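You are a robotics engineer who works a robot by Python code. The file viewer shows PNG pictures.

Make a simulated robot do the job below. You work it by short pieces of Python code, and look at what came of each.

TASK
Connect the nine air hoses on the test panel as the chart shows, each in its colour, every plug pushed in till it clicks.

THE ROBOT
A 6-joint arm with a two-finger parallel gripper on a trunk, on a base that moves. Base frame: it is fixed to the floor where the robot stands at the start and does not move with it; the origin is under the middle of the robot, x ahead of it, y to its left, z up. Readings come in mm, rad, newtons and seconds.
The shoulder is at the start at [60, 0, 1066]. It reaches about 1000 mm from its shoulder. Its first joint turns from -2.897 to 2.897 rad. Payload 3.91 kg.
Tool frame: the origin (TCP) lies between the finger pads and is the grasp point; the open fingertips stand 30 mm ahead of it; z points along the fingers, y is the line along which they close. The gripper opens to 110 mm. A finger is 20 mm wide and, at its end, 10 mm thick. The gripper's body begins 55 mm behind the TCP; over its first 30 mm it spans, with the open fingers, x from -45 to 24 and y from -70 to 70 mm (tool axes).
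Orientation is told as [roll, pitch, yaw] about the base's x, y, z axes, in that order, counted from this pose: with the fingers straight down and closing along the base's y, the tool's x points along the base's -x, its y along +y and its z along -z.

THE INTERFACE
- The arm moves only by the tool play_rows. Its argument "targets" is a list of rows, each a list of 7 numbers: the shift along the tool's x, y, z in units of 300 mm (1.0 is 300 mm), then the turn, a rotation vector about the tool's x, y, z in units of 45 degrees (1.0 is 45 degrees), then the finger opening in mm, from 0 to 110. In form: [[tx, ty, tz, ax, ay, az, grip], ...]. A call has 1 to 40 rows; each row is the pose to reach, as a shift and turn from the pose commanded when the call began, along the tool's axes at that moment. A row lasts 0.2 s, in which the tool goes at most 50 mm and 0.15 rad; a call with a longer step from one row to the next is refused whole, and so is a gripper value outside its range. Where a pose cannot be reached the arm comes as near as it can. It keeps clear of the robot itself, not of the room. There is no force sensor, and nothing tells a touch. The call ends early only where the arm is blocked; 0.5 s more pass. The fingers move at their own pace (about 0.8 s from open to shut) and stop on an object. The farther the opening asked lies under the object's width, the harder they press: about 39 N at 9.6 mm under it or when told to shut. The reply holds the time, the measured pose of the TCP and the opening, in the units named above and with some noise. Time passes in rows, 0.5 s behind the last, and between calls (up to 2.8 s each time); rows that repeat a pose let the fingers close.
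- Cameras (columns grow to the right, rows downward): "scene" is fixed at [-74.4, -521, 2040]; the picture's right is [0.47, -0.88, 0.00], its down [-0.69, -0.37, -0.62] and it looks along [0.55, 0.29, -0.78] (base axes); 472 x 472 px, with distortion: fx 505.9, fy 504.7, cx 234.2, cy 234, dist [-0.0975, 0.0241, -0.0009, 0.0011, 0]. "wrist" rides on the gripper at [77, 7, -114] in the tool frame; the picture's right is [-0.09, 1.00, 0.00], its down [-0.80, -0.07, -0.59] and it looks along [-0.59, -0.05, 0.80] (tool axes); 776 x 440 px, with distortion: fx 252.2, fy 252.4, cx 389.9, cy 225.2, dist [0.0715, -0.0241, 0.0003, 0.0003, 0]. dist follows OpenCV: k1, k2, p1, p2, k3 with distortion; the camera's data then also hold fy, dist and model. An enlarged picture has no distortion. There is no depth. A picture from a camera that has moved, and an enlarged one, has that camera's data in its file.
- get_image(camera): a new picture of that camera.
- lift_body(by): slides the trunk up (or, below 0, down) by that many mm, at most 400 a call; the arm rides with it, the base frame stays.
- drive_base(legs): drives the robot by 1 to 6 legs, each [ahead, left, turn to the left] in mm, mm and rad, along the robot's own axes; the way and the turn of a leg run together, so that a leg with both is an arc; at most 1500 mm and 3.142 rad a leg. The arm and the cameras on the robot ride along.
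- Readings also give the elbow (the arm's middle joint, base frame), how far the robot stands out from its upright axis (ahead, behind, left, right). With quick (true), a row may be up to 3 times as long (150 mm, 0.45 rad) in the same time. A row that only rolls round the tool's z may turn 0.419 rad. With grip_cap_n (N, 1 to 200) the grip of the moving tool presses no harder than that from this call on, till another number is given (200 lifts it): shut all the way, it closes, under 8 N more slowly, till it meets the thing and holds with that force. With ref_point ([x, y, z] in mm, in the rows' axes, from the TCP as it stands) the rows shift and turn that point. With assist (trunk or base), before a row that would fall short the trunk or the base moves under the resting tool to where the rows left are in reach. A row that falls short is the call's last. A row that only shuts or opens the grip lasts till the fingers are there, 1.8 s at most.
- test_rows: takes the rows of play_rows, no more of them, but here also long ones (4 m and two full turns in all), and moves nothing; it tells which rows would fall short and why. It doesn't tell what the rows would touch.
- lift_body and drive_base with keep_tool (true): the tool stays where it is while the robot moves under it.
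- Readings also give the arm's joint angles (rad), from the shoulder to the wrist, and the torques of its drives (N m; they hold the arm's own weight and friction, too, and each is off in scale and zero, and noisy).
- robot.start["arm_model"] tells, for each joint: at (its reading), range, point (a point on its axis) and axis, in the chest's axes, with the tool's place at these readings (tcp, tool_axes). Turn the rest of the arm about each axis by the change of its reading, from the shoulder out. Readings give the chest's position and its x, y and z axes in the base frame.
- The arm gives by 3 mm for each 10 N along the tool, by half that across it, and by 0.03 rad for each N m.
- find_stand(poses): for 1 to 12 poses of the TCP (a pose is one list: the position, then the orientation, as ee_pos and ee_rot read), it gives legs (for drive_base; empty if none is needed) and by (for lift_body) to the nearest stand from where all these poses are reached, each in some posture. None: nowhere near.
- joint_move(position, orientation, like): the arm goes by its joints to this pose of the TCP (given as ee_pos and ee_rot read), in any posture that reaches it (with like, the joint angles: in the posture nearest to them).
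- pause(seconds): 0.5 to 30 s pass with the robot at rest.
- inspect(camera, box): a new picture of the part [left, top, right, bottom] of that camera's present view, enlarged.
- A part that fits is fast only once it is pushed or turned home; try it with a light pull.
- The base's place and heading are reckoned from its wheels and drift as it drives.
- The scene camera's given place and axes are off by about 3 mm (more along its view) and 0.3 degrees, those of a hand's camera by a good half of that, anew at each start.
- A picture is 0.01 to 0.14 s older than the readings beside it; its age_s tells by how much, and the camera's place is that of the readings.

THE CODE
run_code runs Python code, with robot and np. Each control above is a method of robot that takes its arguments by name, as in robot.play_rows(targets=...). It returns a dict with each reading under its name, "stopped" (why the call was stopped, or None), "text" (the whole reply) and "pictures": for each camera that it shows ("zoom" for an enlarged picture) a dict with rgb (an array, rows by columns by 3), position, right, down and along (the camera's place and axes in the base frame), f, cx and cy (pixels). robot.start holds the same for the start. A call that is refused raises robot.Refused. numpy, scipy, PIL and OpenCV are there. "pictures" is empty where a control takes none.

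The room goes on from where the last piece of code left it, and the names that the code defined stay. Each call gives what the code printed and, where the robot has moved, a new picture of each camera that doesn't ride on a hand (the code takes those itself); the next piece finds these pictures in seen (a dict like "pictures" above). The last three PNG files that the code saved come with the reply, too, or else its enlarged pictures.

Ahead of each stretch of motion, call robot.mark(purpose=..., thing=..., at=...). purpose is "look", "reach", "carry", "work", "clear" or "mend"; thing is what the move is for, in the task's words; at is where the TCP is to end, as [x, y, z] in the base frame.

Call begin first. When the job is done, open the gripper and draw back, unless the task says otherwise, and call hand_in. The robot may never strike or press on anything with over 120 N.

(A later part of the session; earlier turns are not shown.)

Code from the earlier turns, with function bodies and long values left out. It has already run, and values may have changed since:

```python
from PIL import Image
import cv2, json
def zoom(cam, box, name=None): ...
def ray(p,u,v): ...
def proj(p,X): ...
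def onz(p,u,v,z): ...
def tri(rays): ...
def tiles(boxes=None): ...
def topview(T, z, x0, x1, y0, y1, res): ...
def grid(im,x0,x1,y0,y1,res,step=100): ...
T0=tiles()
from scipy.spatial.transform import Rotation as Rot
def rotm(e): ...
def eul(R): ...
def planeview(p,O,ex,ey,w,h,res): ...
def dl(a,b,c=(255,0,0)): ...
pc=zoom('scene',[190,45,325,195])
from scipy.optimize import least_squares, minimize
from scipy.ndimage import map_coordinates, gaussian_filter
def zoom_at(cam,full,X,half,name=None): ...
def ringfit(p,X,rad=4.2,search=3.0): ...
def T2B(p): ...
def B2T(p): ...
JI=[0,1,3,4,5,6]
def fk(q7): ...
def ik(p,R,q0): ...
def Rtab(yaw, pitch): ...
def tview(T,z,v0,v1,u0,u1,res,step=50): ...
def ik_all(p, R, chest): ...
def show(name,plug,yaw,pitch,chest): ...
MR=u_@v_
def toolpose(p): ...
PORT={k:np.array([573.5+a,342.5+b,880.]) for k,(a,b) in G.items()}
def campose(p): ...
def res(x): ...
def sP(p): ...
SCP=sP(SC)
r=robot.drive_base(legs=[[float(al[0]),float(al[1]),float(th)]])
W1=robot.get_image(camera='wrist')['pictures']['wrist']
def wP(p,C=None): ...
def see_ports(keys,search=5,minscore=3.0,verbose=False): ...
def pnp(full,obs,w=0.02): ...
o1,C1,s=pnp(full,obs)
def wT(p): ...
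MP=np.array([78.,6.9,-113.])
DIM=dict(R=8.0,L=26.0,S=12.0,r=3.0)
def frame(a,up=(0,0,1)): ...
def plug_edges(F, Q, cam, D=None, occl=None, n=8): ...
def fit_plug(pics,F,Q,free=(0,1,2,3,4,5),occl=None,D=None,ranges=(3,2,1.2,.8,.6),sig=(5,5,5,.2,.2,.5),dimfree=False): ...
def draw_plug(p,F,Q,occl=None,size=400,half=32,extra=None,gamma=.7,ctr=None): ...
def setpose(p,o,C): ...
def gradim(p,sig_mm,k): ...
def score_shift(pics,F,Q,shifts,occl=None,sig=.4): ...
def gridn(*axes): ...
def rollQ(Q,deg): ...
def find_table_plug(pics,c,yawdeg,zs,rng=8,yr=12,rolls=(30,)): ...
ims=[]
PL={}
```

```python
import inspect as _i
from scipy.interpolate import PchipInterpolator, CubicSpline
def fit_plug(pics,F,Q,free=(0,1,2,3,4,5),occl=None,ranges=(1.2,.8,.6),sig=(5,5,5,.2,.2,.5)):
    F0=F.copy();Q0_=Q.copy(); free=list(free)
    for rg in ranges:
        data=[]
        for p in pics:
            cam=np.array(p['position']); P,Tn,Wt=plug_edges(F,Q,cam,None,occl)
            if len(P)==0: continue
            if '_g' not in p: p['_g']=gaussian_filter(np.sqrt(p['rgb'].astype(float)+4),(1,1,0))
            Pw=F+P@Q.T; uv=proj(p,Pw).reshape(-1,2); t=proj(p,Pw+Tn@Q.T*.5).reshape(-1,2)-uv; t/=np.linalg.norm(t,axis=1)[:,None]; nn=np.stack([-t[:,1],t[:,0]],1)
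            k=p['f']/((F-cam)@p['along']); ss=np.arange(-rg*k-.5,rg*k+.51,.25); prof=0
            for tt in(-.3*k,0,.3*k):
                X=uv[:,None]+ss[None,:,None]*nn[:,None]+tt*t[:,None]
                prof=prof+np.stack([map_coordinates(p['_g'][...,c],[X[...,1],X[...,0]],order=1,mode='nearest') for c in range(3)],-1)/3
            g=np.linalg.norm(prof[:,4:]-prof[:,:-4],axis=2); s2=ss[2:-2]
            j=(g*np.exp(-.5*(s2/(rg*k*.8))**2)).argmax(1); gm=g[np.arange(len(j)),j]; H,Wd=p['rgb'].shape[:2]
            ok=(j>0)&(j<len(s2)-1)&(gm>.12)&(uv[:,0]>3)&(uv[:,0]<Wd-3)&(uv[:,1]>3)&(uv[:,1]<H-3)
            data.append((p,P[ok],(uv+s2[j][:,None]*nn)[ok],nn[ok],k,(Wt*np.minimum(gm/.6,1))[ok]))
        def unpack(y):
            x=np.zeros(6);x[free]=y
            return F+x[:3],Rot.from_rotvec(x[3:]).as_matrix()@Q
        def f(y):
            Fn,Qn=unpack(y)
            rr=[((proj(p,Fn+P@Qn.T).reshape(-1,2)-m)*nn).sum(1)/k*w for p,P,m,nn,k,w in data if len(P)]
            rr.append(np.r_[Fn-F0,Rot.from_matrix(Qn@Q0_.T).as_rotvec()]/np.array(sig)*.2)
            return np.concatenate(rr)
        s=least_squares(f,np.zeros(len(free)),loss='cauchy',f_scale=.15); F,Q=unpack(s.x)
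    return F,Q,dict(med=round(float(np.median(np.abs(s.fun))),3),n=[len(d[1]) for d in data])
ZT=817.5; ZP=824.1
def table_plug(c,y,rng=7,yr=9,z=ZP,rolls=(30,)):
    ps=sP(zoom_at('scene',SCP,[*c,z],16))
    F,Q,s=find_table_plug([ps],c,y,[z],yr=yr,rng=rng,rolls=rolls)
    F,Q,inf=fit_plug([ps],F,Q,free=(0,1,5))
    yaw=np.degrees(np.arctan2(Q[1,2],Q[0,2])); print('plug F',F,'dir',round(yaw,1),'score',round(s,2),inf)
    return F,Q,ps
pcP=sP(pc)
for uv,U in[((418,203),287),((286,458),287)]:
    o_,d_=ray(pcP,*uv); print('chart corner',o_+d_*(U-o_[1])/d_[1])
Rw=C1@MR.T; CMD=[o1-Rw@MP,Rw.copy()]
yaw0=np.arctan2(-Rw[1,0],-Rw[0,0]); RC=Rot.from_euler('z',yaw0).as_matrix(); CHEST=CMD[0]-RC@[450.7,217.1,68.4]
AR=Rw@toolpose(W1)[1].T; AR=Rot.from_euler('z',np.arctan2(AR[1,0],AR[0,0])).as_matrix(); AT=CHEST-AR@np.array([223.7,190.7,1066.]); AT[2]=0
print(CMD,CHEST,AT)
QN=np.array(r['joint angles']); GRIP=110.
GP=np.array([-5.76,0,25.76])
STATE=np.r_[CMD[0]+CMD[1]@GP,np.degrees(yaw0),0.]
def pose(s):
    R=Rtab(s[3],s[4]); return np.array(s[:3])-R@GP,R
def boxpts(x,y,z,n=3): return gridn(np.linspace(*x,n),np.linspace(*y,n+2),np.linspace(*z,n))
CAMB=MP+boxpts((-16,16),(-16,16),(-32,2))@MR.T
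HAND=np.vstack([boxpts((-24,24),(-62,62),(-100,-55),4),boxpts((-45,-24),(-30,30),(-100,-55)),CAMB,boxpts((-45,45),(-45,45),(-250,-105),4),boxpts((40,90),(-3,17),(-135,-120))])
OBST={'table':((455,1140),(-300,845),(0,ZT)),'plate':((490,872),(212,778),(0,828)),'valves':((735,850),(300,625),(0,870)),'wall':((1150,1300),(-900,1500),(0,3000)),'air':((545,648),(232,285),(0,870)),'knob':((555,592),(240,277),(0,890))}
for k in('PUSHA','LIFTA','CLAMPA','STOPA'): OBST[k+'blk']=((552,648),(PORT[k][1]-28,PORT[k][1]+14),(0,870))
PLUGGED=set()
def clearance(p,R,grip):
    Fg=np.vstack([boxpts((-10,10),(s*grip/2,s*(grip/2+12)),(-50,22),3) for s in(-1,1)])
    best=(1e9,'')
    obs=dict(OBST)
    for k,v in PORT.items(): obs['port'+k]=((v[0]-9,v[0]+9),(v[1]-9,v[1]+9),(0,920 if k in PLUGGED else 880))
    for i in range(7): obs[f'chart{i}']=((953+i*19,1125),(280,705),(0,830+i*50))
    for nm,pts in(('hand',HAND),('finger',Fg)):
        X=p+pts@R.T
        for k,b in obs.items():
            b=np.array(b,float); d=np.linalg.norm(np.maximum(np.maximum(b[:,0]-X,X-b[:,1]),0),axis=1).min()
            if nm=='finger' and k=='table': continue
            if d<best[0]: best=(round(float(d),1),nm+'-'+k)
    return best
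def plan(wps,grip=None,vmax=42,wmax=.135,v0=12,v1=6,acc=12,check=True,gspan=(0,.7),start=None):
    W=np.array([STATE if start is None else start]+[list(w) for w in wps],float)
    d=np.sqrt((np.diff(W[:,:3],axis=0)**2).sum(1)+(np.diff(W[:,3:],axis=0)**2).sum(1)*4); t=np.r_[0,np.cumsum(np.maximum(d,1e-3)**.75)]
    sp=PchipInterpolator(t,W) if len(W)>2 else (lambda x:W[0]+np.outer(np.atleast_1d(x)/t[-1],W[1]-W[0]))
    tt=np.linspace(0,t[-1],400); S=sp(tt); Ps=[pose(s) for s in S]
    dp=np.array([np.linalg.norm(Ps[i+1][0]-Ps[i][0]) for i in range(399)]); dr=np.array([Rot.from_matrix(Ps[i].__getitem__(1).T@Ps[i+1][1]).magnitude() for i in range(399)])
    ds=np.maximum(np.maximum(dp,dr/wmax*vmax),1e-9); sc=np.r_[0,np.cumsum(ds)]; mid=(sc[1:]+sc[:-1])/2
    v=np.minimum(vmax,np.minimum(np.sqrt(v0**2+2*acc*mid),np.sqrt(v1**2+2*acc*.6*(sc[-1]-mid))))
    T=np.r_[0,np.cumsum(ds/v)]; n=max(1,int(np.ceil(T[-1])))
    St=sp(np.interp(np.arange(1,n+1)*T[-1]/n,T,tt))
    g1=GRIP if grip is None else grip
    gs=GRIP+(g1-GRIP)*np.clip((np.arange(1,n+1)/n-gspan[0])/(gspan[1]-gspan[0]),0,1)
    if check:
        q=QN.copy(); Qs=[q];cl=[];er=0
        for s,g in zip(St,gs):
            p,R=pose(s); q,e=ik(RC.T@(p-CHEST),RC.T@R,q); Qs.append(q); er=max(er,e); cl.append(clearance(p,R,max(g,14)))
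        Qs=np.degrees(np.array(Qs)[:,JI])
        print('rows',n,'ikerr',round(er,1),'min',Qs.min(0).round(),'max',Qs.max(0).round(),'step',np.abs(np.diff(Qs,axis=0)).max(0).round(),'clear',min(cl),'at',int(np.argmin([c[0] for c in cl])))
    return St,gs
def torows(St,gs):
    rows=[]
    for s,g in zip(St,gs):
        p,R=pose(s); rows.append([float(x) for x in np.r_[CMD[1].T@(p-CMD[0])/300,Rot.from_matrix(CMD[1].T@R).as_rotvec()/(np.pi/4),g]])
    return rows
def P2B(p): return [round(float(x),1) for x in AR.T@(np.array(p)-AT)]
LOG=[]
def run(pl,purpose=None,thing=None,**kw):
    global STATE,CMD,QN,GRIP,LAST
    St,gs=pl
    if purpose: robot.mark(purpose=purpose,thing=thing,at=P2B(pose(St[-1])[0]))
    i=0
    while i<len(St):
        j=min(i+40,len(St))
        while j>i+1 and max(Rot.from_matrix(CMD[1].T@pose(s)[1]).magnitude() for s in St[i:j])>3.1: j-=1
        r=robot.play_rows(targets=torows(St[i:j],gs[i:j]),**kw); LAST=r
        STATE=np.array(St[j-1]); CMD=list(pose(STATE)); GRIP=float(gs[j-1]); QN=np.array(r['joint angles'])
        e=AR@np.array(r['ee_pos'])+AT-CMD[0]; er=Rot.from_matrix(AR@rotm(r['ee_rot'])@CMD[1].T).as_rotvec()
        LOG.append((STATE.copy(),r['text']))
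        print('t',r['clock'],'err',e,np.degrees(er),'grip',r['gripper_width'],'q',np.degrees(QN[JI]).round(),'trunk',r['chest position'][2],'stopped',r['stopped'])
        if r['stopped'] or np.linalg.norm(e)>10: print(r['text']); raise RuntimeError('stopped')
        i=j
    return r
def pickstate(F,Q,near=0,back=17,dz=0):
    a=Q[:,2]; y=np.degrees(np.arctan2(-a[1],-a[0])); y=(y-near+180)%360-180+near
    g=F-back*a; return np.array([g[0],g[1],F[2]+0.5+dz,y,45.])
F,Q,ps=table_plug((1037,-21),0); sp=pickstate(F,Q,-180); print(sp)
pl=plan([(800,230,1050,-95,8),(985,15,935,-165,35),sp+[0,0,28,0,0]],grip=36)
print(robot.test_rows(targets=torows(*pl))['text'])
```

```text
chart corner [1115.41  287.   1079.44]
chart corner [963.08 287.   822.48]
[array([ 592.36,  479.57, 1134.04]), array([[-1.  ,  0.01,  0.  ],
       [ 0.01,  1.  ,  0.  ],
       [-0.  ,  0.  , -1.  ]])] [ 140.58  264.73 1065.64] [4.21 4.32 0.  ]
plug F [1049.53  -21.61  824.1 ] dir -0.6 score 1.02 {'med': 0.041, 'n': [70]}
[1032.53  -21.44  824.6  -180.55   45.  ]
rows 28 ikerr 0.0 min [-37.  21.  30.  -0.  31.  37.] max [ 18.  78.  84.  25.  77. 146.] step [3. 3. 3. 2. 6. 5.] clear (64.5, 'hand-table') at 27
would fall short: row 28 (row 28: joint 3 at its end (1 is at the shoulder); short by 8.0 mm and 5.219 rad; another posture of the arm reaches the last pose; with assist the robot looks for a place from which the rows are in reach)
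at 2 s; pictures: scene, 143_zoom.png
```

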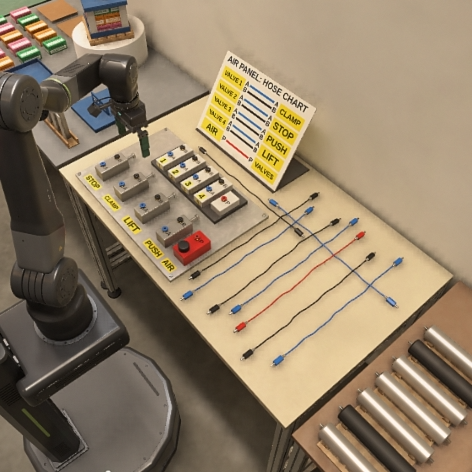

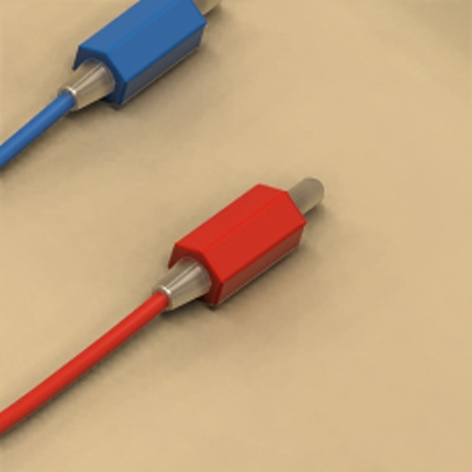

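```python
def torows(St,gs):
    rows=[];prev=np.zeros(3)
    for s,g in zip(St,gs):
        p,R=pose(s); v=Rot.from_matrix(CMD[1].T@R).as_rotvec(); n=np.linalg.norm(v)
        if n>1:
            v2=v*(n-2*np.pi)/n
            if np.linalg.norm(v2-prev)<np.linalg.norm(v-prev): v=v2
        prev=v
        rows.append([float(x) for x in np.r_[CMD[1].T@(p-CMD[0])/300,v/(np.pi/4),g]])
    return rows
rows=torows(*pl); print(np.linalg.norm(np.diff(np.array(rows)[:,3:6],axis=0),axis=1)*np.pi/4)
print(robot.test_rows(targets=rows)['text'])
```

```text
[0.09 0.13 0.13 0.13 0.13 0.13 0.13 0.13 0.13 0.13 0.13 0.13 0.13 0.13 0.13 0.14 0.14 0.14 0.14 0.14 0.15 0.15 0.14 0.12 0.09 0.06 0.03]
every row is in reach
at 2 s; pictures: scene
```

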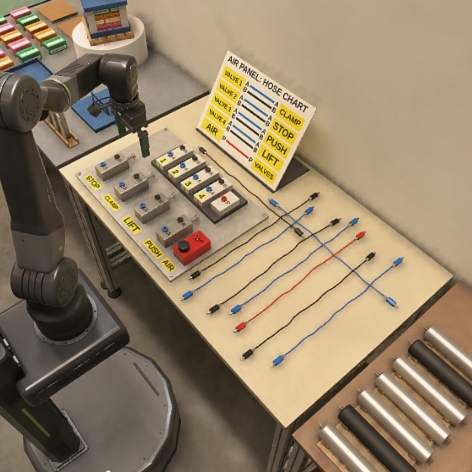

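```python
def plan(wps,grip=None,vmax=42,wmax=.138,v0=12,v1=6,acc=12,check=True,gspan=(0,.7),start=None,q0=None):
    global QEND
    W=np.array([STATE if start is None else start]+[list(w) for w in wps],float)
    d=np.sqrt((np.diff(W[:,:3],axis=0)**2).sum(1)+(np.diff(W[:,3:],axis=0)**2).sum(1)*4); t=np.r_[0,np.cumsum(np.maximum(d,1e-3)**.75)]
    sp=PchipInterpolator(t,W) if len(W)>2 else (lambda x:W[0]+np.outer(np.atleast_1d(x)/t[-1],W[1]-W[0]))
    tt=np.linspace(0,t[-1],400); S=sp(tt); Ps=[pose(s) for s in S]
    dp=np.linalg.norm(np.diff([p for p,_ in Ps],axis=0),axis=1)
    rv=Rot.from_matrix([Ps[0][1].T@R for _,R in Ps]).as_rotvec()
    for i in range(1,400):
        n=np.linalg.norm(rv[i])
        if n>1 and np.linalg.norm(rv[i]*(n-2*np.pi)/n-rv[i-1])<np.linalg.norm(rv[i]-rv[i-1]): rv[i]*=(n-2*np.pi)/n
    dr=np.linalg.norm(np.diff(rv,axis=0),axis=1)
    ds=np.maximum(np.maximum(dp,dr/wmax*vmax),1e-9); sc=np.r_[0,np.cumsum(ds)]; mid=(sc[1:]+sc[:-1])/2
    v=np.minimum(vmax,np.minimum(np.sqrt(v0**2+2*acc*mid),np.sqrt(v1**2+2*acc*.6*(sc[-1]-mid))))
    T=np.r_[0,np.cumsum(ds/v)]; n=max(1,int(np.ceil(T[-1])))
    St=sp(np.interp(np.arange(1,n+1)*T[-1]/n,T,tt))
    g1=GRIP if grip is None else grip
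    gs=GRIP+(g1-GRIP)*np.clip((np.arange(1,n+1)/n-gspan[0])/(gspan[1]-gspan[0]),0,1)
    if check:
        q=QN.copy() if q0 is None else q0.copy(); Qs=[q];cl=[];er=0
        for s,g in zip(St,gs):
            p,R=pose(s); q,e=ik(RC.T@(p-CHEST),RC.T@R,q); Qs.append(q); er=max(er,e); cl.append(clearance(p,R,max(g,14)))
        QEND=q
        Qs=np.degrees(np.array(Qs)[:,JI])
        print('rows',n,'ikerr',round(er,1),'min',Qs.min(0).round(),'max',Qs.max(0).round(),'step',np.abs(np.diff(Qs,axis=0)).max(0).round(),'clear',min(cl),'at',int(np.argmin([c[0] for c in cl])))
    return St,gs
def wcmd(p):
    return setpose(p,CMD[0]+CMD[1]@MP,CMD[1]@MR)
def wrist(name=None):
    p=robot.get_image(camera='wrist')['pictures']['wrist']
    if name: Image.fromarray(p['rgb']).save(name)
    return p
pl=plan([(800,230,1050,-95,8),(985,15,935,-165,35),sp+[0,0,28,0,0]],grip=36)
run(pl,'reach','red hose, far plug')
w=wrist('w.png'); print(toolpose(wP(w))[0]-CMD[0],np.degrees(Rot.from_matrix(toolpose(wP(w))[1]@CMD[1].T).as_rotvec()))
pz=wcmd(zoom_at('wrist',wcmd(w),F,45)); ps=sP(zoom_at('scene',SCP,F+[0,0,20],25))
Image.fromarray(np.hstack([draw_plug(pz,F,Q,size=500,half=40),draw_plug(ps,F,Q,size=500,half=70)])).save('a.png')
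```

```text
rows 28 ikerr 0.0 min [-37.  21.  30.  -0.  31.  37.] max [ 18.  78.  84.  25.  77. 146.] step [3. 3. 4. 2. 6. 5.] clear (64.5, 'hand-table') at 27
t 7.9 err [0.18 2.97 0.38] [0.02 0.42 0.02] grip 35.6 q [ 18.  74.  32.  24.  35. 144.] trunk 1066.3 stopped None
t 9.5 err [0.17 2.97 0.01] [-0.12  0.14 -0.03] grip 35.6 q [ 18.  77.  32.  25.  30. 146.] trunk 1066.3 stopped None
[-0.7   2.04  1.49] [-0.09  0.13 -0.15]
at 9 s; pictures: scene, w.png, a.png
```

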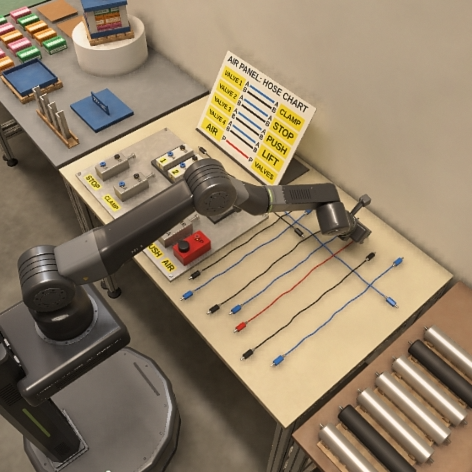

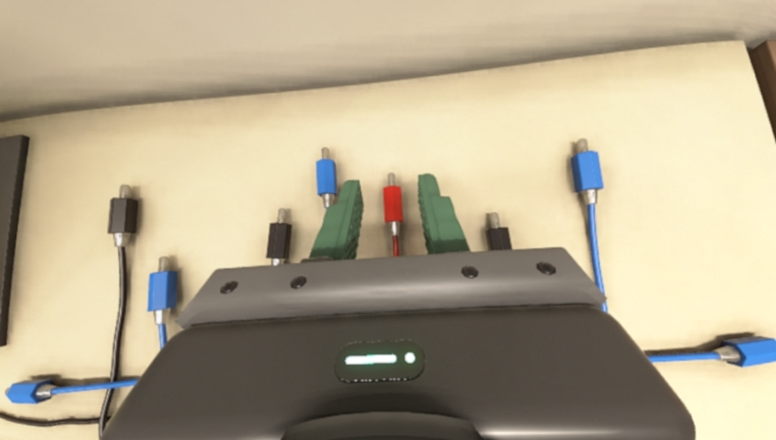

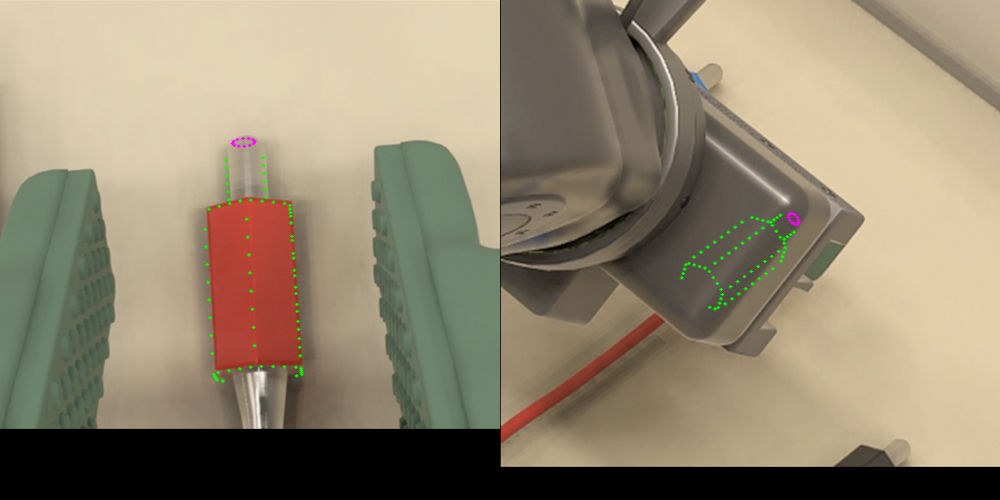

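```python
def run(pl,purpose=None,thing=None,**kw):
    global STATE,CMD,QN,GRIP,LAST
    St,gs=pl
    if purpose: robot.mark(purpose=purpose,thing=thing,at=P2B(pose(St[-1])[0]))
    i=0
    while i<len(St):
        j=min(i+40,len(St))
        r=robot.play_rows(targets=torows(St[i:j],gs[i:j]),**kw); LAST=r
        STATE=np.array(St[j-1]); CMD=list(pose(STATE)); GRIP=float(gs[j-1]); QN=np.array(r['joint angles'])
        e=AR@np.array(r['ee_pos'])+AT-CMD[0]; er=Rot.from_matrix(AR@rotm(r['ee_rot'])@CMD[1].T).as_rotvec()
        LOG.append((STATE.copy(),r['text']))
        print('t',r['clock'],'err',e,np.degrees(er),'grip',r['gripper_width'],'q',np.degrees(QN[JI]).round(),'tq',np.array(r['joint torques'])[JI],'stopped',r['stopped'])
        if r['stopped'] or np.linalg.norm(e)>10: print(r['text']); raise RuntimeError('stopped')
        i=j
    return r
def table_plug_T0(c,y):
    X=np.array([*c,ZP]); best=max((sP(p) for p in T0),key=lambda p:-np.abs(proj(p,X)-236).max())
    F,Q,s=find_table_plug([best],c,y,[ZP],yr=9,rng=7)
    F,Q,inf=fit_plug([best],F,Q,free=(0,1,5)); return F,Q
for nm,c,y in[('R5F',(1037,-21),0),('B2F',(988,151),3),('B7F',(1049,-160),0),('K1F',(1044,186),0)]:
    Fs,Qs=table_plug_T0(c,y)
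    pz=wcmd(zoom_at('wrist',wcmd(w),Fs-10*Qs[:,2],45))
    Fw,Qw,s=find_table_plug([pz],(Fs-13*Qs[:,2])[:2],np.degrees(np.arctan2(Qs[1,2],Qs[0,2])),[ZP],rng=3,yr=0)
    Fw,Qw,inf=fit_plug([pz],Fw,Qw,free=(0,1,5)); print(nm,Fs,Fw-Fs,inf)
print(CMD[0]+CMD[1]@MP)
```

```text
R5F [1049.66  -21.16  824.1 ] [ 0.26 -0.77  0.  ] {'med': 0.043, 'n': [62]}
B2F [1001.31  152.2   824.1 ] [-1.   -1.32  0.  ] {'med': 0.07, 'n': [70]}
B7F [1060.65 -159.68  824.1 ] [ 0.8  -0.61  0.  ] {'med': 0.06, 'n': [73]}
K1F [1058.36  185.93  824.1 ] [-0.46 -0.84  0.  ] {'med': 0.075, 'n': [67]}
[ 993.58  -27.97 1009.95]
at 9 s; pictures: 155_zoom.png, 156_zoom.png, 157_zoom.png
```

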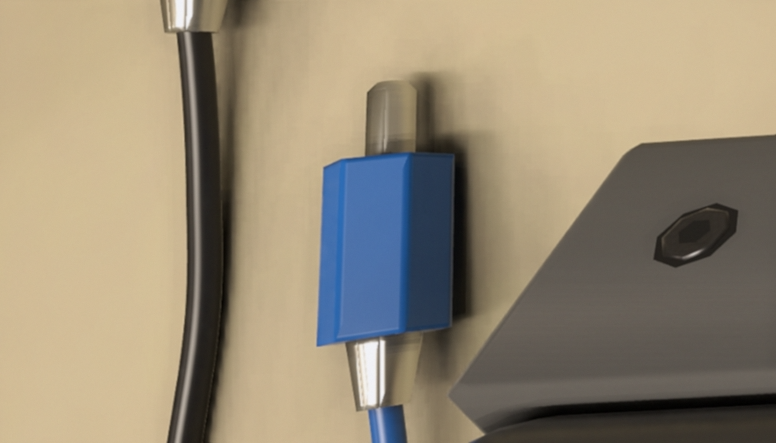

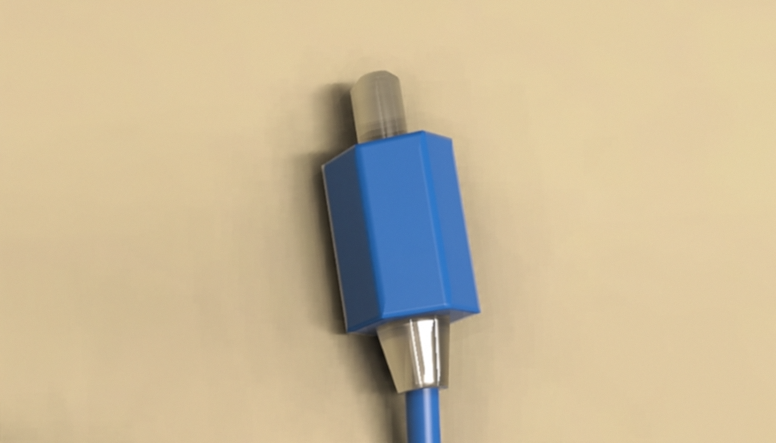

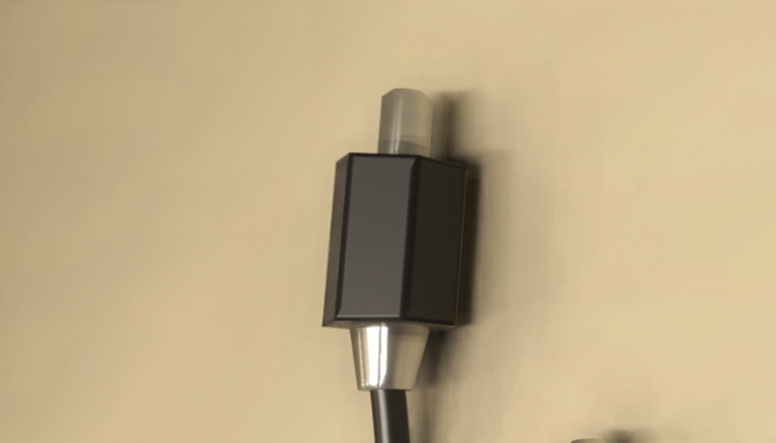

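```python
def cat(*pls): return np.vstack([p[0] for p in pls]),np.concatenate([p[1] for p in pls])
def hold(s,g,n=1): return np.array([s]*n,float),np.full(n,float(g))
sp=sp+[0,-0.4,-0.2,0,0]
pl=plan([sp],v0=8,v1=4)
run(cat(pl,hold(sp,36),hold(sp,0)),'reach','red hose, far plug')
def finger_occl(p,R,w):
    def f(X,cam):
        X=(X-p)@R; c=R.T@(cam-p); d=c-X; d/=np.linalg.norm(d,axis=1)[:,None]; ok=np.ones(len(X),bool)
        for t in np.arange(0.3,140,1.0):
            Y=X+t*d; ay=np.abs(Y[:,1])
            ok&=~((np.abs(Y[:,0])<10.5)&(ay>w/2-.9)&(ay<w/2+np.where(Y[:,2]>-10,11,16))&(Y[:,2]<30.5)&(Y[:,2]>-60))
            ok&=~((Y[:,0]>-26)&(Y[:,0]<25)&(ay<64)&(Y[:,2]<-54)&(Y[:,2]>-105))
        return ok
    return f
w=wrist('w.png'); pz=wcmd(zoom_at('wrist',wcmd(w),F-5*Q[:,2],45))
oc=finger_occl(*CMD,13.5)
F2,Q2,inf=fit_plug([pz],F+[0.2,-0.6,0],Q,free=(0,1,5),occl=oc); print(F2,Q2[:,2],inf,CMD[1].T@(F2-CMD[0]))
Image.fromarray(draw_plug(pz,F2,Q2,oc,size=600)).save('a.png')
```

```text
rows 3 ikerr 0.0 min [ 18.  77.  29.  25.  29. 144.] max [ 18.  80.  32.  26.  30. 146.] step [0. 2. 2. 0. 1. 1.] clear (36.3, 'hand-table') at 2
t 11.1 err [-0.8   3.62  1.41] [ 0.04 -0.21  0.01] grip 13.7 q [ 18.  79.  31.  27.  28. 143.] tq [  1.27 -26.18  -7.32  -0.74  -0.55  -0.03] stopped None
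[1049.46  -21.77  824.1 ] [ 1.   -0.01  0.  ] {'med': 0.026, 'n': [35]} [ 5.99 -0.24 37.94]
at 11 s; pictures: scene, w.png, a.png
```

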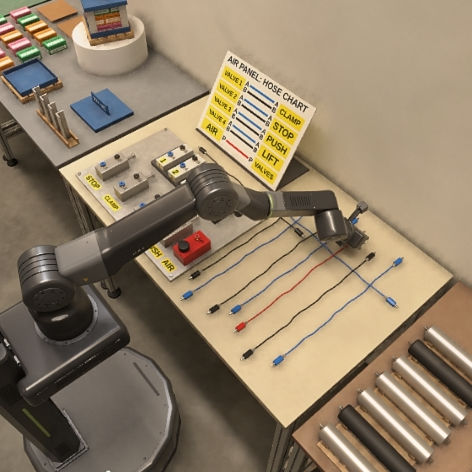

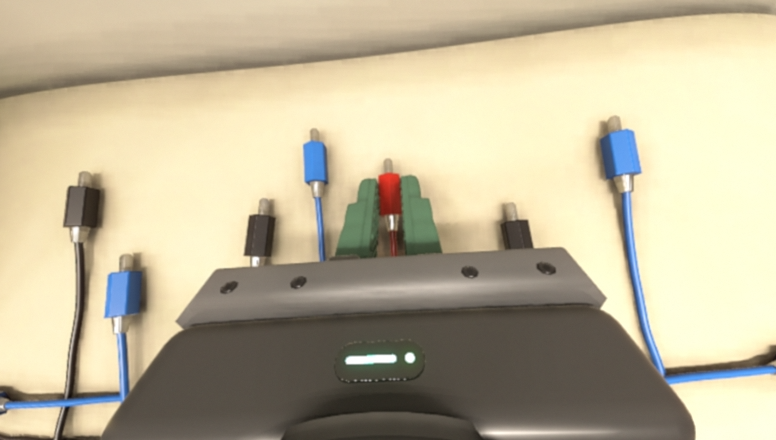

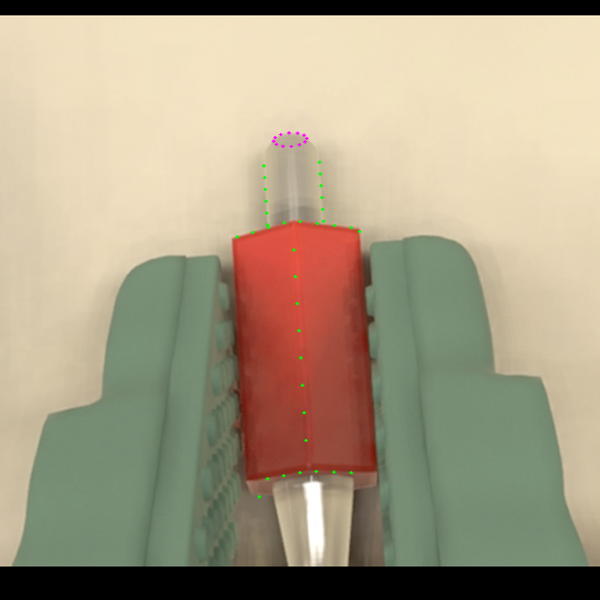

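```python
def finger_occl(p,R,w=13.7):
    def f(X,cam):
        X=(X-p)@R; c=R.T@(cam-p); d=c-X; d/=np.linalg.norm(d,axis=1)[:,None]; ok=np.ones(len(X),bool)
        for t in np.arange(0.3,140,1.0):
            Y=X+t*d; ay=np.abs(Y[:,1])
            ok&=~((np.abs(Y[:,0])<10.5)&(ay>w/2+.3)&(ay<w/2+np.where(Y[:,2]>-10,11,16))&(Y[:,2]<30.5)&(Y[:,2]>-60))
            ok&=~((Y[:,0]>-26)&(Y[:,0]<25)&(ay<64)&(Y[:,2]<-54)&(Y[:,2]>-105))
        return ok
    return f
HF=CMD[1].T@(F2-CMD[0]); HQ=CMD[1].T@Q2
def insstate(k,yaw,gap,off=(0,0,0)):
    a=HQ[:,2]; pitch=-np.degrees(np.arctan2(a[0],a[2]))
    R=Rtab(yaw,pitch); tip=HF+12*a
    return np.r_[PORT[k]+[0,0,gap]+np.array(off)-R@tip+R@GP,yaw,pitch]
si=insstate('VP',-60,5); print(si)
pl=plan([STATE+[-5,3,45,0,0],(915,140,975,-125,5),si+[5,-12,40,-3,5],si],grip=0)
print(robot.test_rows(targets=torows(*pl))['text'])
```

```text
[783.57 325.89 913.92 -60.   -45.  ]
rows 25 ikerr 0.0 min [-26.  50.  29. -62.  28. 107.] max [ 18.  79.  89.  27.  82. 146.] step [3. 4. 6. 7. 8. 5.] clear (25.7, 'finger-portVP') at 24
every row is in reach
at 11 s; pictures: scene
```

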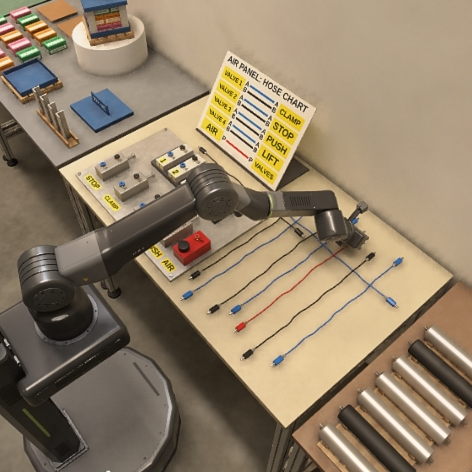

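```python
run(pl,'carry','red hose to VALVES P')
w=wrist('w.png')
Fh=CMD[0]+CMD[1]@HF; Qh=CMD[1]@HQ; oc=finger_occl(*CMD)
pz=wcmd(zoom_at('wrist',wcmd(w),Fh+[0,0,-5],45)); ps=sP(zoom_at('scene',SCP,Fh,25))
th_=np.linspace(0,2*np.pi,16,endpoint=False); CIRC=np.stack([np.cos(th_),np.sin(th_),0*th_],1)
Image.fromarray(np.hstack([draw_plug(p,Fh,Qh,oc,size=560,extra=PORT['VP']+3.9*CIRC,ctr=Fh) for p in(pz,ps)])).save('a.png')
zoom('scene',[130,130,330,350],'b.png')
```

```text
t 17.2 err [ 0.03  2.25 -0.06] [-0.08  0.19  0.01] grip 13.7 q [-26.  54.  89. -61.  53. 132.] tq [  0.06 -21.43  -5.7   -0.53   0.27  -0.04] stopped None
at 17 s; pictures: scene, w.png, a.png, b.png
```

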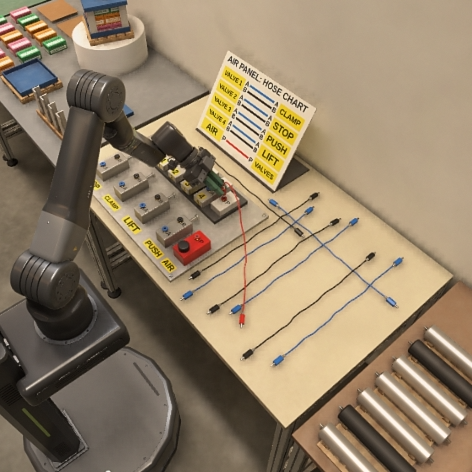

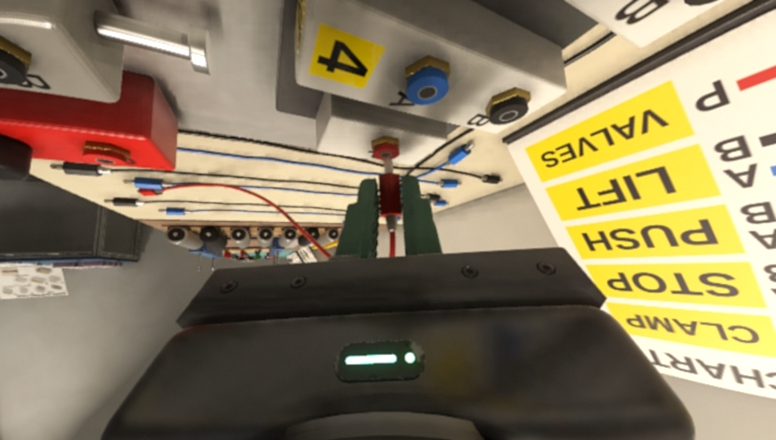

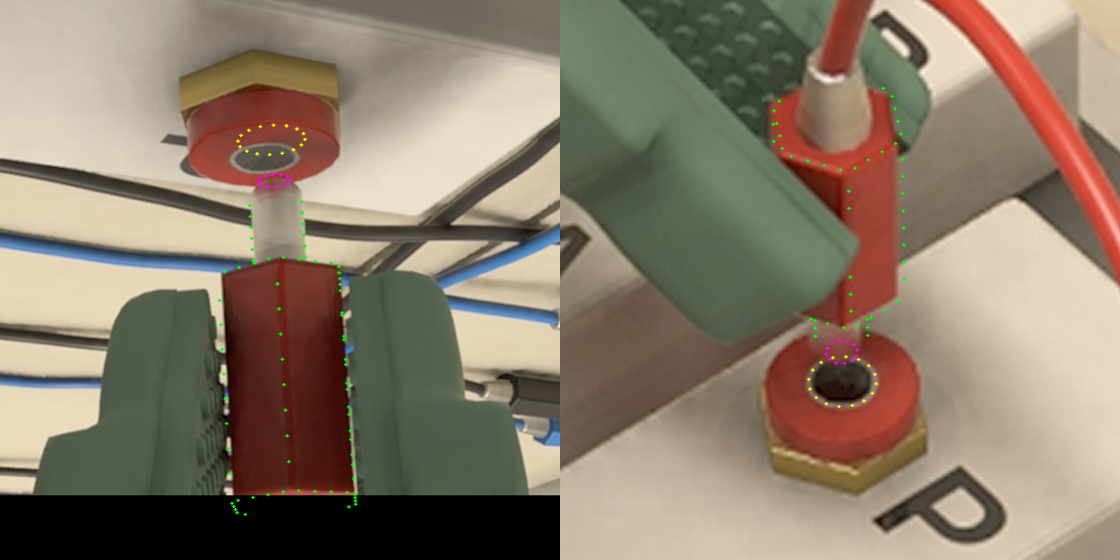

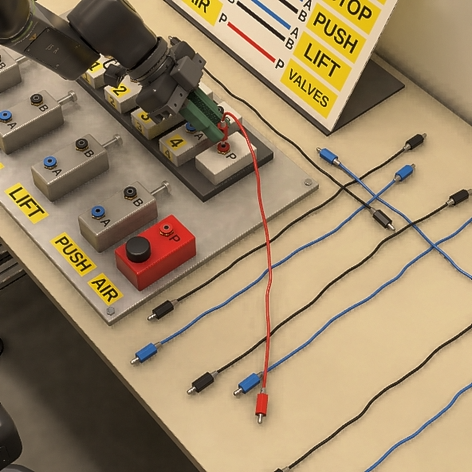

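```python
def ringfit(p,X,rad=3.9,search=3.0,sx=None):
    g=np.sqrt(p['rgb'].astype(float).min(2)+1)
    th=np.linspace(0,2*np.pi,64,endpoint=False); C=np.stack([np.cos(th),np.sin(th),0*th],1)
    def sc(cs,r):
        out=0
        for rr,wt in((r,1),(r-1.2,-.5),(r+1.2,-.5)):
            uv=proj(p,(cs[:,None]+rr*C[None]).reshape(-1,3))
            out=out+wt*map_coordinates(g,[uv[:,1],uv[:,0]],order=1,mode='nearest').reshape(len(cs),-1)
        return np.clip(out,-2,7).mean(1)
    d=X-p['position']; el=abs(d[2])/np.linalg.norm(d); h=np.r_[d[:2],0]/np.linalg.norm(d[:2]); l=np.cross([0,0,1],h)
    ab=gridn(np.arange(-search/el,search/el+.1,.4),np.arange(-search,search+.1,.4))
    cs=X+ab[:,:1]*h+ab[:,1:]*l; c0=cs[sc(cs,rad).argmax()]
    o=minimize(lambda q:-sc((c0+[q[0],q[1],0])[None],q[2])[0],[0,0,rad],method='Nelder-Mead',options=dict(initial_simplex=np.array([0,0,rad])+np.vstack([np.zeros(3),0.25*np.eye(3)]),xatol=.01,fatol=1e-4))
    return c0+[o.x[0],o.x[1],0],o.x[2],-o.fun
def body_hidden(X):
    return not finger_occl(*CMD,max(GRIP,13.7))(np.array([X]),CMD[0]+CMD[1]@MP)[0]
def locate(w,search=4,verbose=False,skip=()):
    fP=wcmd(w); o,C=campose(fP); obs={}; Z={}
    for k,X in PORT.items():
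        if k in PLUGGED or k in skip: continue
        c=C.T@(X-o)
        if c[2]<30 or np.linalg.norm(c)>420: continue
        u,v=proj(fP,X)
        if not(15<u<760 and 10<v<262) or abs(c[0]/c[2])>1.7 or abs(c[1]/c[2])>1 or body_hidden(X): continue
        p=wcmd(zoom_at('wrist',fP,X,36))
        c,rr,s=ringfit(p,X,search=search)
        if verbose: print(k,c-X,round(rr,2),round(s,2))
        if s>2.3 and 3.6<rr<4.2: d=C.T@(c-o); obs[k]=d/np.linalg.norm(d)
    def f(x):
        Cc=Rot.from_rotvec(x[3:]).as_matrix()@C; oo=o+x[:3]
        return np.r_[np.concatenate([np.cross(Cc@d,PORT[k]-oo) for k,d in obs.items()]),x[:3]/2*.06,x[3:]/0.005*.06]
    s=least_squares(f,np.zeros(6),x_scale=[1,1,1,.001,.001,.001],loss='soft_l1',f_scale=.15)
    print('cam',list(obs),s.x[:3],np.degrees(s.x[3:]),'res',round(np.abs(s.fun[:-6]).max(),2))
    return o+s.x[:3],Rot.from_rotvec(s.x[3:]).as_matrix()@C
def measure(k,verbose=False,name='a.png',usescene=True,cam=None):
    global w,MEAS
    w=wrist('w.png'); o,C=locate(w,verbose=verbose) if cam is None else cam
    Rt=C@MR.T; pt=o-Rt@MP; oc=finger_occl(pt,Rt)
    Fh=pt+Rt@HF; Qh=Rt@HQ
    pz=setpose(zoom_at('wrist',setpose(w,o,C),Fh+[0,0,2],45),o,C); ps=sP(zoom_at('scene',SCP,Fh,20))
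    Fm,Qm,inf=fit_plug([pz,ps] if usescene else [pz],Fh,Qh,occl=oc,ranges=(1.2,.8,.6,.5),sig=(1,1,1,.03,.03,.03))
    tip=Fm+12*Qm[:,2]
    print('tool err',pt-CMD[0],'| pred tip',Fh+12*Qh[:,2]-PORT[k],'| fit tip',tip-PORT[k],'tilt',np.degrees(Qm[:2,2]),inf,'inhand',Rt.T@(Fm-pt))
    Image.fromarray(np.hstack([draw_plug(p,Fm,Qm,oc,size=520,half=28,extra=PORT[k]+3.9*CIRC,ctr=Fm+[0,0,2]) for p in(pz,ps)])).save(name)
    MEAS=dict(F=Fm,Q=Qm,tip=tip-PORT[k],pt=pt,Rt=Rt,pred=Fh+12*Qh[:,2]-PORT[k],cam=(o,C),state=STATE.copy())
    return MEAS
m=measure('VP',True)
```

```text
AIR [-0.53 -4.98  0.  ] 3.87 6.33
VP [ 1.44 -4.88  0.  ] 3.87 3.26
V4A [ 1.43 -4.16  0.  ] 3.95 3.8
V4B [ 2.4  -4.17  0.  ] 3.92 6.01
cam ['AIR', 'VP', 'V4A', 'V4B'] [-0.22  2.92 -1.43] [-0.16  0.06 -0.02] res 0.01
tool err [-0.28  2.83 -1.16] | pred tip [-0.32  2.71  3.89] | fit tip [0.17 2.03 3.95] tilt [ 0.61 -1.3 ] {'med': 0.065, 'n': [74, 32]} inhand [ 5.56 -0.17 38.3 ]
at 17 s; pictures: w.png, a.png
```

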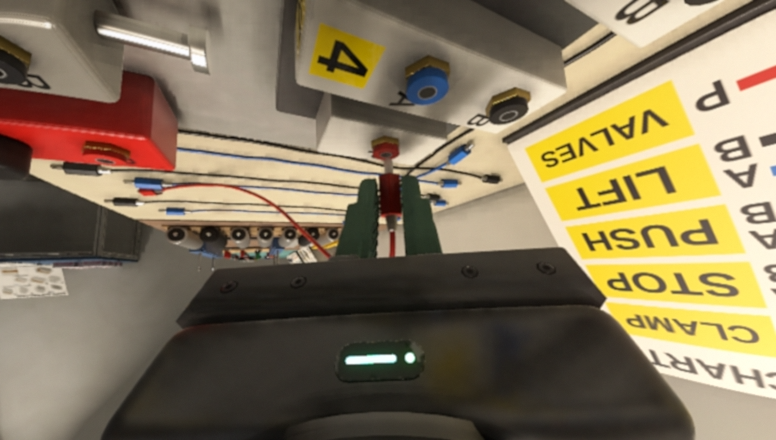

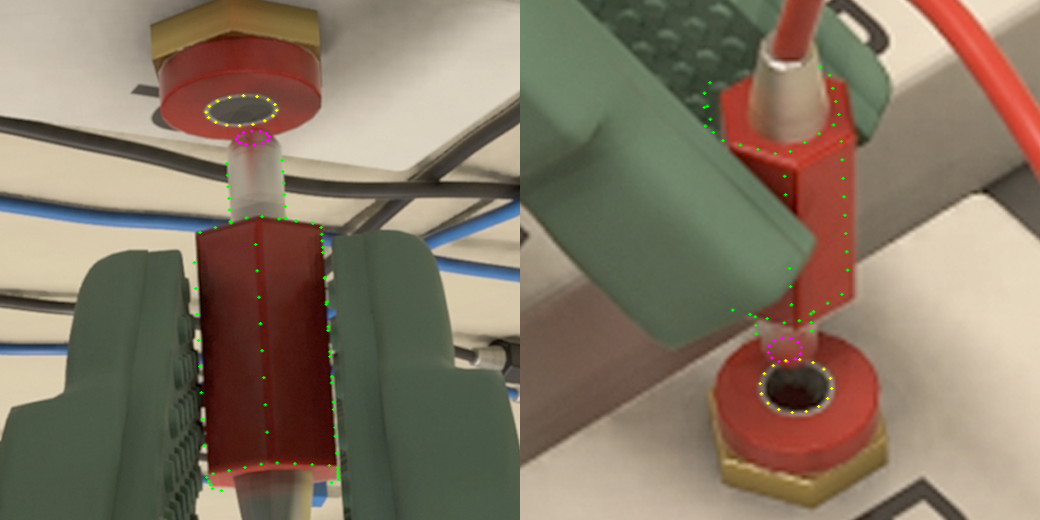

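```python
def measure(k,verbose=False,name='a.png',usescene=True,cam=None,tilts=np.arange(-9,9.1,1.5),sr=2.4,lr=.9):
    global w,MEAS
    w=wrist('w.png'); o,C=locate(w,verbose=verbose) if cam is None else cam
    Rt=C@MR.T; pt=o-Rt@MP; oc=finger_occl(pt,Rt)
    Fh=pt+Rt@HF; Qh=Rt@HQ
    pz=setpose(zoom_at('wrist',setpose(w,o,C),Fh+[0,0,2],45),o,C); ps=sP(zoom_at('scene',SCP,Fh,20)); pics=[pz,ps] if usescene else [pz]
    d=(Fh-o)/np.linalg.norm(Fh-o); e=np.cross(Rt[:,1],d)
    g=gridn(np.arange(-sr,sr+.01,.3),np.arange(-lr,lr+.01,.3),[-.2,0,.2]); sh=g[:,:1]*d+g[:,1:2]*e+g[:,2:]*Rt[:,1]; best=None
    for t in tilts:
        Qt=Rot.from_rotvec(Rt[:,1]*np.radians(t)).as_matrix()@Qh
        s=score_shift(pics,Fh,Qt,sh,oc,sig=.25); i=s.argmax()
        if best is None or s[i]>best[0]: best=(s[i],Fh+sh[i],Qt,t,g[i])
    Fm,Qm,inf=fit_plug(pics,best[1],best[2],occl=oc,ranges=(.7,.5,.4),sig=(1,1,1,.05,.05,.05))
    tip=Fm+12*Qm[:,2]
    print('tool err',pt-CMD[0],'| pred tip',Fh+12*Qh[:,2]-PORT[k],'| search',round(best[0],2),best[3],best[4],'\nFIT tip',tip-PORT[k],'tilt',np.degrees(Qm[:2,2]),inf,'inhand',Rt.T@(Fm-pt),Rt.T@Qm[:,2])
    Image.fromarray(np.hstack([draw_plug(p,Fm,Qm,oc,size=520,half=28,extra=PORT[k]+3.9*CIRC,ctr=Fm+[0,0,2]) for p in(pz,ps)])).save(name)
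    MEAS=dict(F=Fm,Q=Qm,tip=tip-PORT[k],pt=pt,Rt=Rt,pred=Fh+12*Qh[:,2]-PORT[k],cam=(o,C),state=STATE.copy())
    return MEAS
m=measure('VP',cam=m['cam'])
```

```text
tool err [-0.28  2.83 -1.16] | pred tip [-0.32  2.71  3.89] | search 2.05 0.0 [ 1.5 -0.   0. ] 
FIT tip [0.47 1.67 3.45] tilt [-0.07  0.38] {'med': 0.052, 'n': [62, 47]} inhand [ 5.32 -0.14 39.23] [0.71 0.   0.7 ]
at 17 s; pictures: w.png, a.png
```

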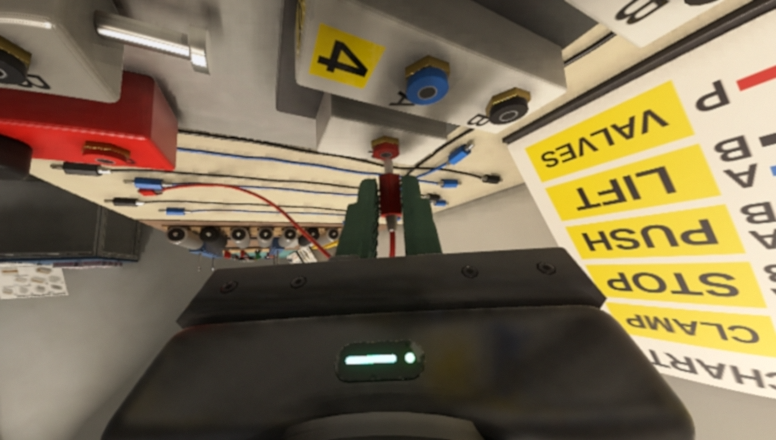

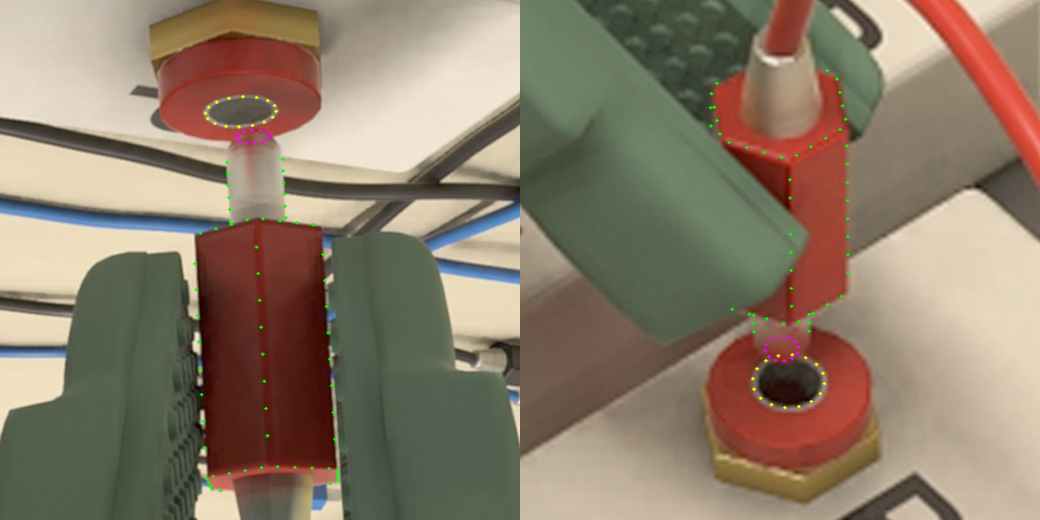

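```python
def adopt(m):
    global HF,HQ
    HF=m['Rt'].T@(m['F']-m['pt']); HQ=m['Rt'].T@m['Q']
def zrows(m,gaps,grip=0,off=(0,0)):
    St=[m['state']+np.r_[-m['tip'][:2]+np.array(off),g-m['tip'][2],0,0] for g in gaps]
    return np.array(St),np.full(len(St),float(grip))
adopt(m); m0=m
run(zrows(m0,[2.8,1.5,-1,-4]),'work','red plug into VALVES P')
m=measure('VP',cam=locate(wrist(),skip=['VP']),sr=1.2,tilts=np.arange(-4.5,4.6,1.5))
```

```text
t 18.4 err [-0.59  2.62  1.29] [-0.14 -0.17  0.23] grip 13.7 q [-26.  55.  90. -63.  53. 134.] tq [ -0.78 -19.51  -3.37   0.02   0.03  -0.02] stopped None
cam ['AIR', 'V4A', 'V4B'] [-0.65  2.76 -1.16] [-0.13 -0.17  0.06] res 0.03
tool err [-0.45  2.77 -0.71] | pred tip [ 0.03 -0.03 -3.51] | search 2.11 0.0 [0.3 0.3 0. ] 
FIT tip [ 0.08 -0.15 -3.62] tilt [0.29 0.53] {'med': 0.059, 'n': [62, 49]} inhand [ 5.3  -0.19 39.4 ] [0.71 0.01 0.7 ]
at 18 s; pictures: scene, w.png, a.png
```

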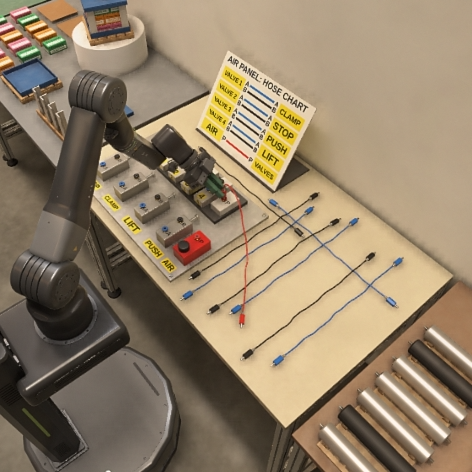

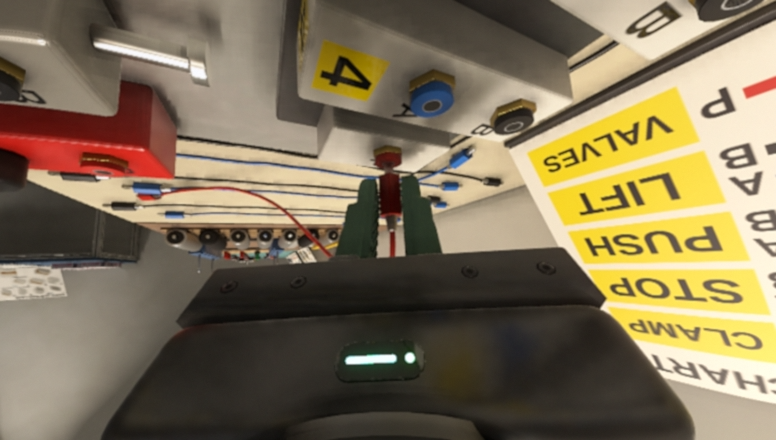

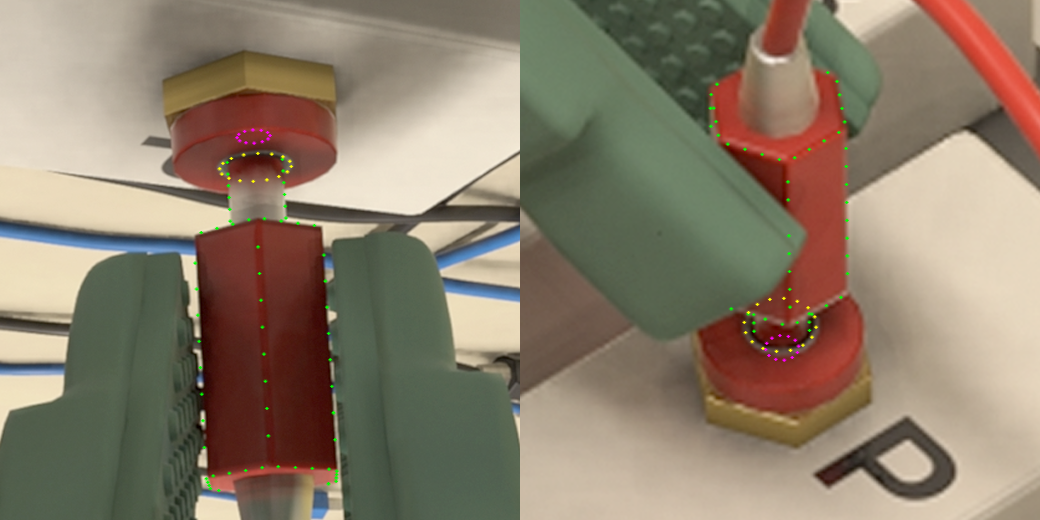

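```python
def prow(m,gaps,grip=0):
    h=Rtab(m['state'][3],m['state'][4])[:2,2]; h=h/np.linalg.norm(h)
    St=[m['state']+np.r_[-m['tip'][:2]+h*min(0,g+12)*-0.25,g-m['tip'][2],0,0] for g in gaps]
    return np.array(St),np.full(len(St),float(grip))
run(prow(m0,[-7,-10,-12.5,-14.5,-16]),'work','press red plug home in VALVES P')
m=measure('VP',cam=locate(wrist(),skip=['VP']),sr=1.2,tilts=np.arange(-4.5,4.6,1.5),lr=2.4)
```

```text
t 19.5 err [-1.09  4.03  3.79] [-0.43 -0.02  0.01] grip 13.7 q [-26.  56.  90. -64.  52. 134.] tq [  0.56 -15.42  -2.99   0.6   -0.93   0.04] stopped None
cam ['AIR', 'V4A', 'V4B'] [-0.94  3.96  1.34] [-0.4  -0.15  0.03] res 0.03
tool err [-0.83  3.81  2.35] | pred tip [  0.12  -0.06 -12.36] | search 1.76 0.0 [0.3 0.3 0. ] 
FIT tip [  0.21  -0.29 -12.47] tilt [0.32 0.17] {'med': 0.043, 'n': [51, 49]} inhand [ 5.24 -0.22 39.47] [0.71 0.01 0.7 ]
at 20 s; pictures: scene, w.png, a.png
```

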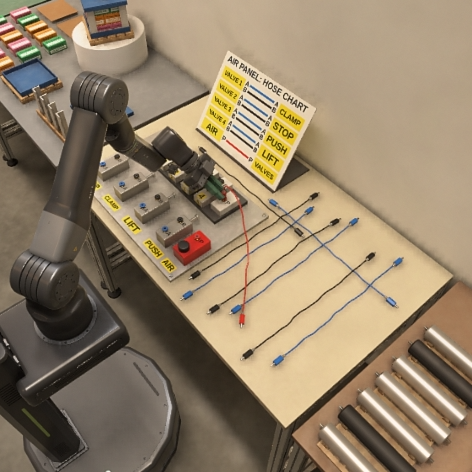

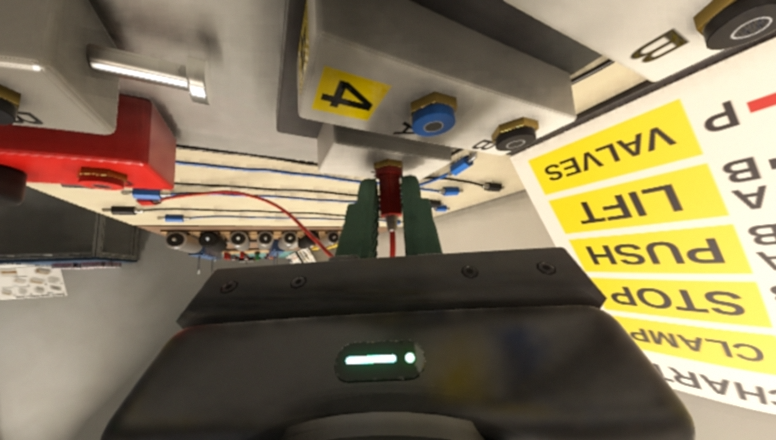

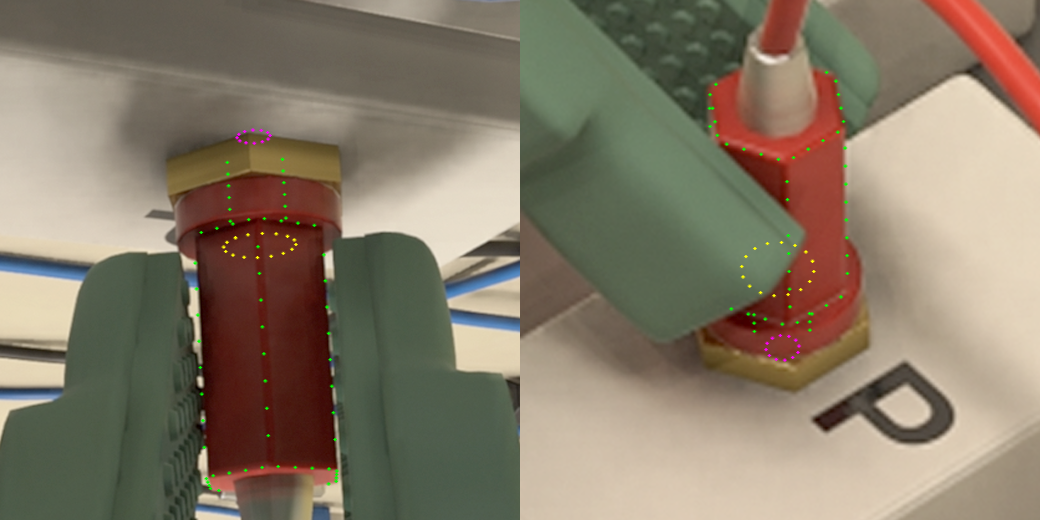

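```python
run(zrows(m0,[-12.5,-9.8]),'work','light pull on red plug in VALVES P')
m=measure('VP',cam=locate(wrist(),skip=['VP']),sr=1.2,tilts=np.arange(-3,3.1,1.5),lr=1.2)
```

```text
t 20.1 err [-0.39  2.92 -2.21] [-0.    0.28  0.08] grip 13.7 q [-26.  55.  90. -63.  52. 134.] tq [  0.93 -24.25  -4.64  -0.56   0.89  -0.05] stopped None
cam ['AIR'] [-0.54  0.9  -2.79] [ 0.21 -0.06 -0.07] res 0.0
tool err [-0.65  0.92 -3.16] | pred tip [ -0.31  -1.65 -11.91] | search 1.75 0.0 [-0.9  0.   0. ] 
FIT tip [ -0.68  -1.17 -11.65] tilt [-0.19  0.15] {'med': 0.064, 'n': [53, 46]} inhand [ 5.62 -0.13 38.56] [ 0.71 -0.    0.71]
at 20 s; pictures: scene, w.png, a.png
```

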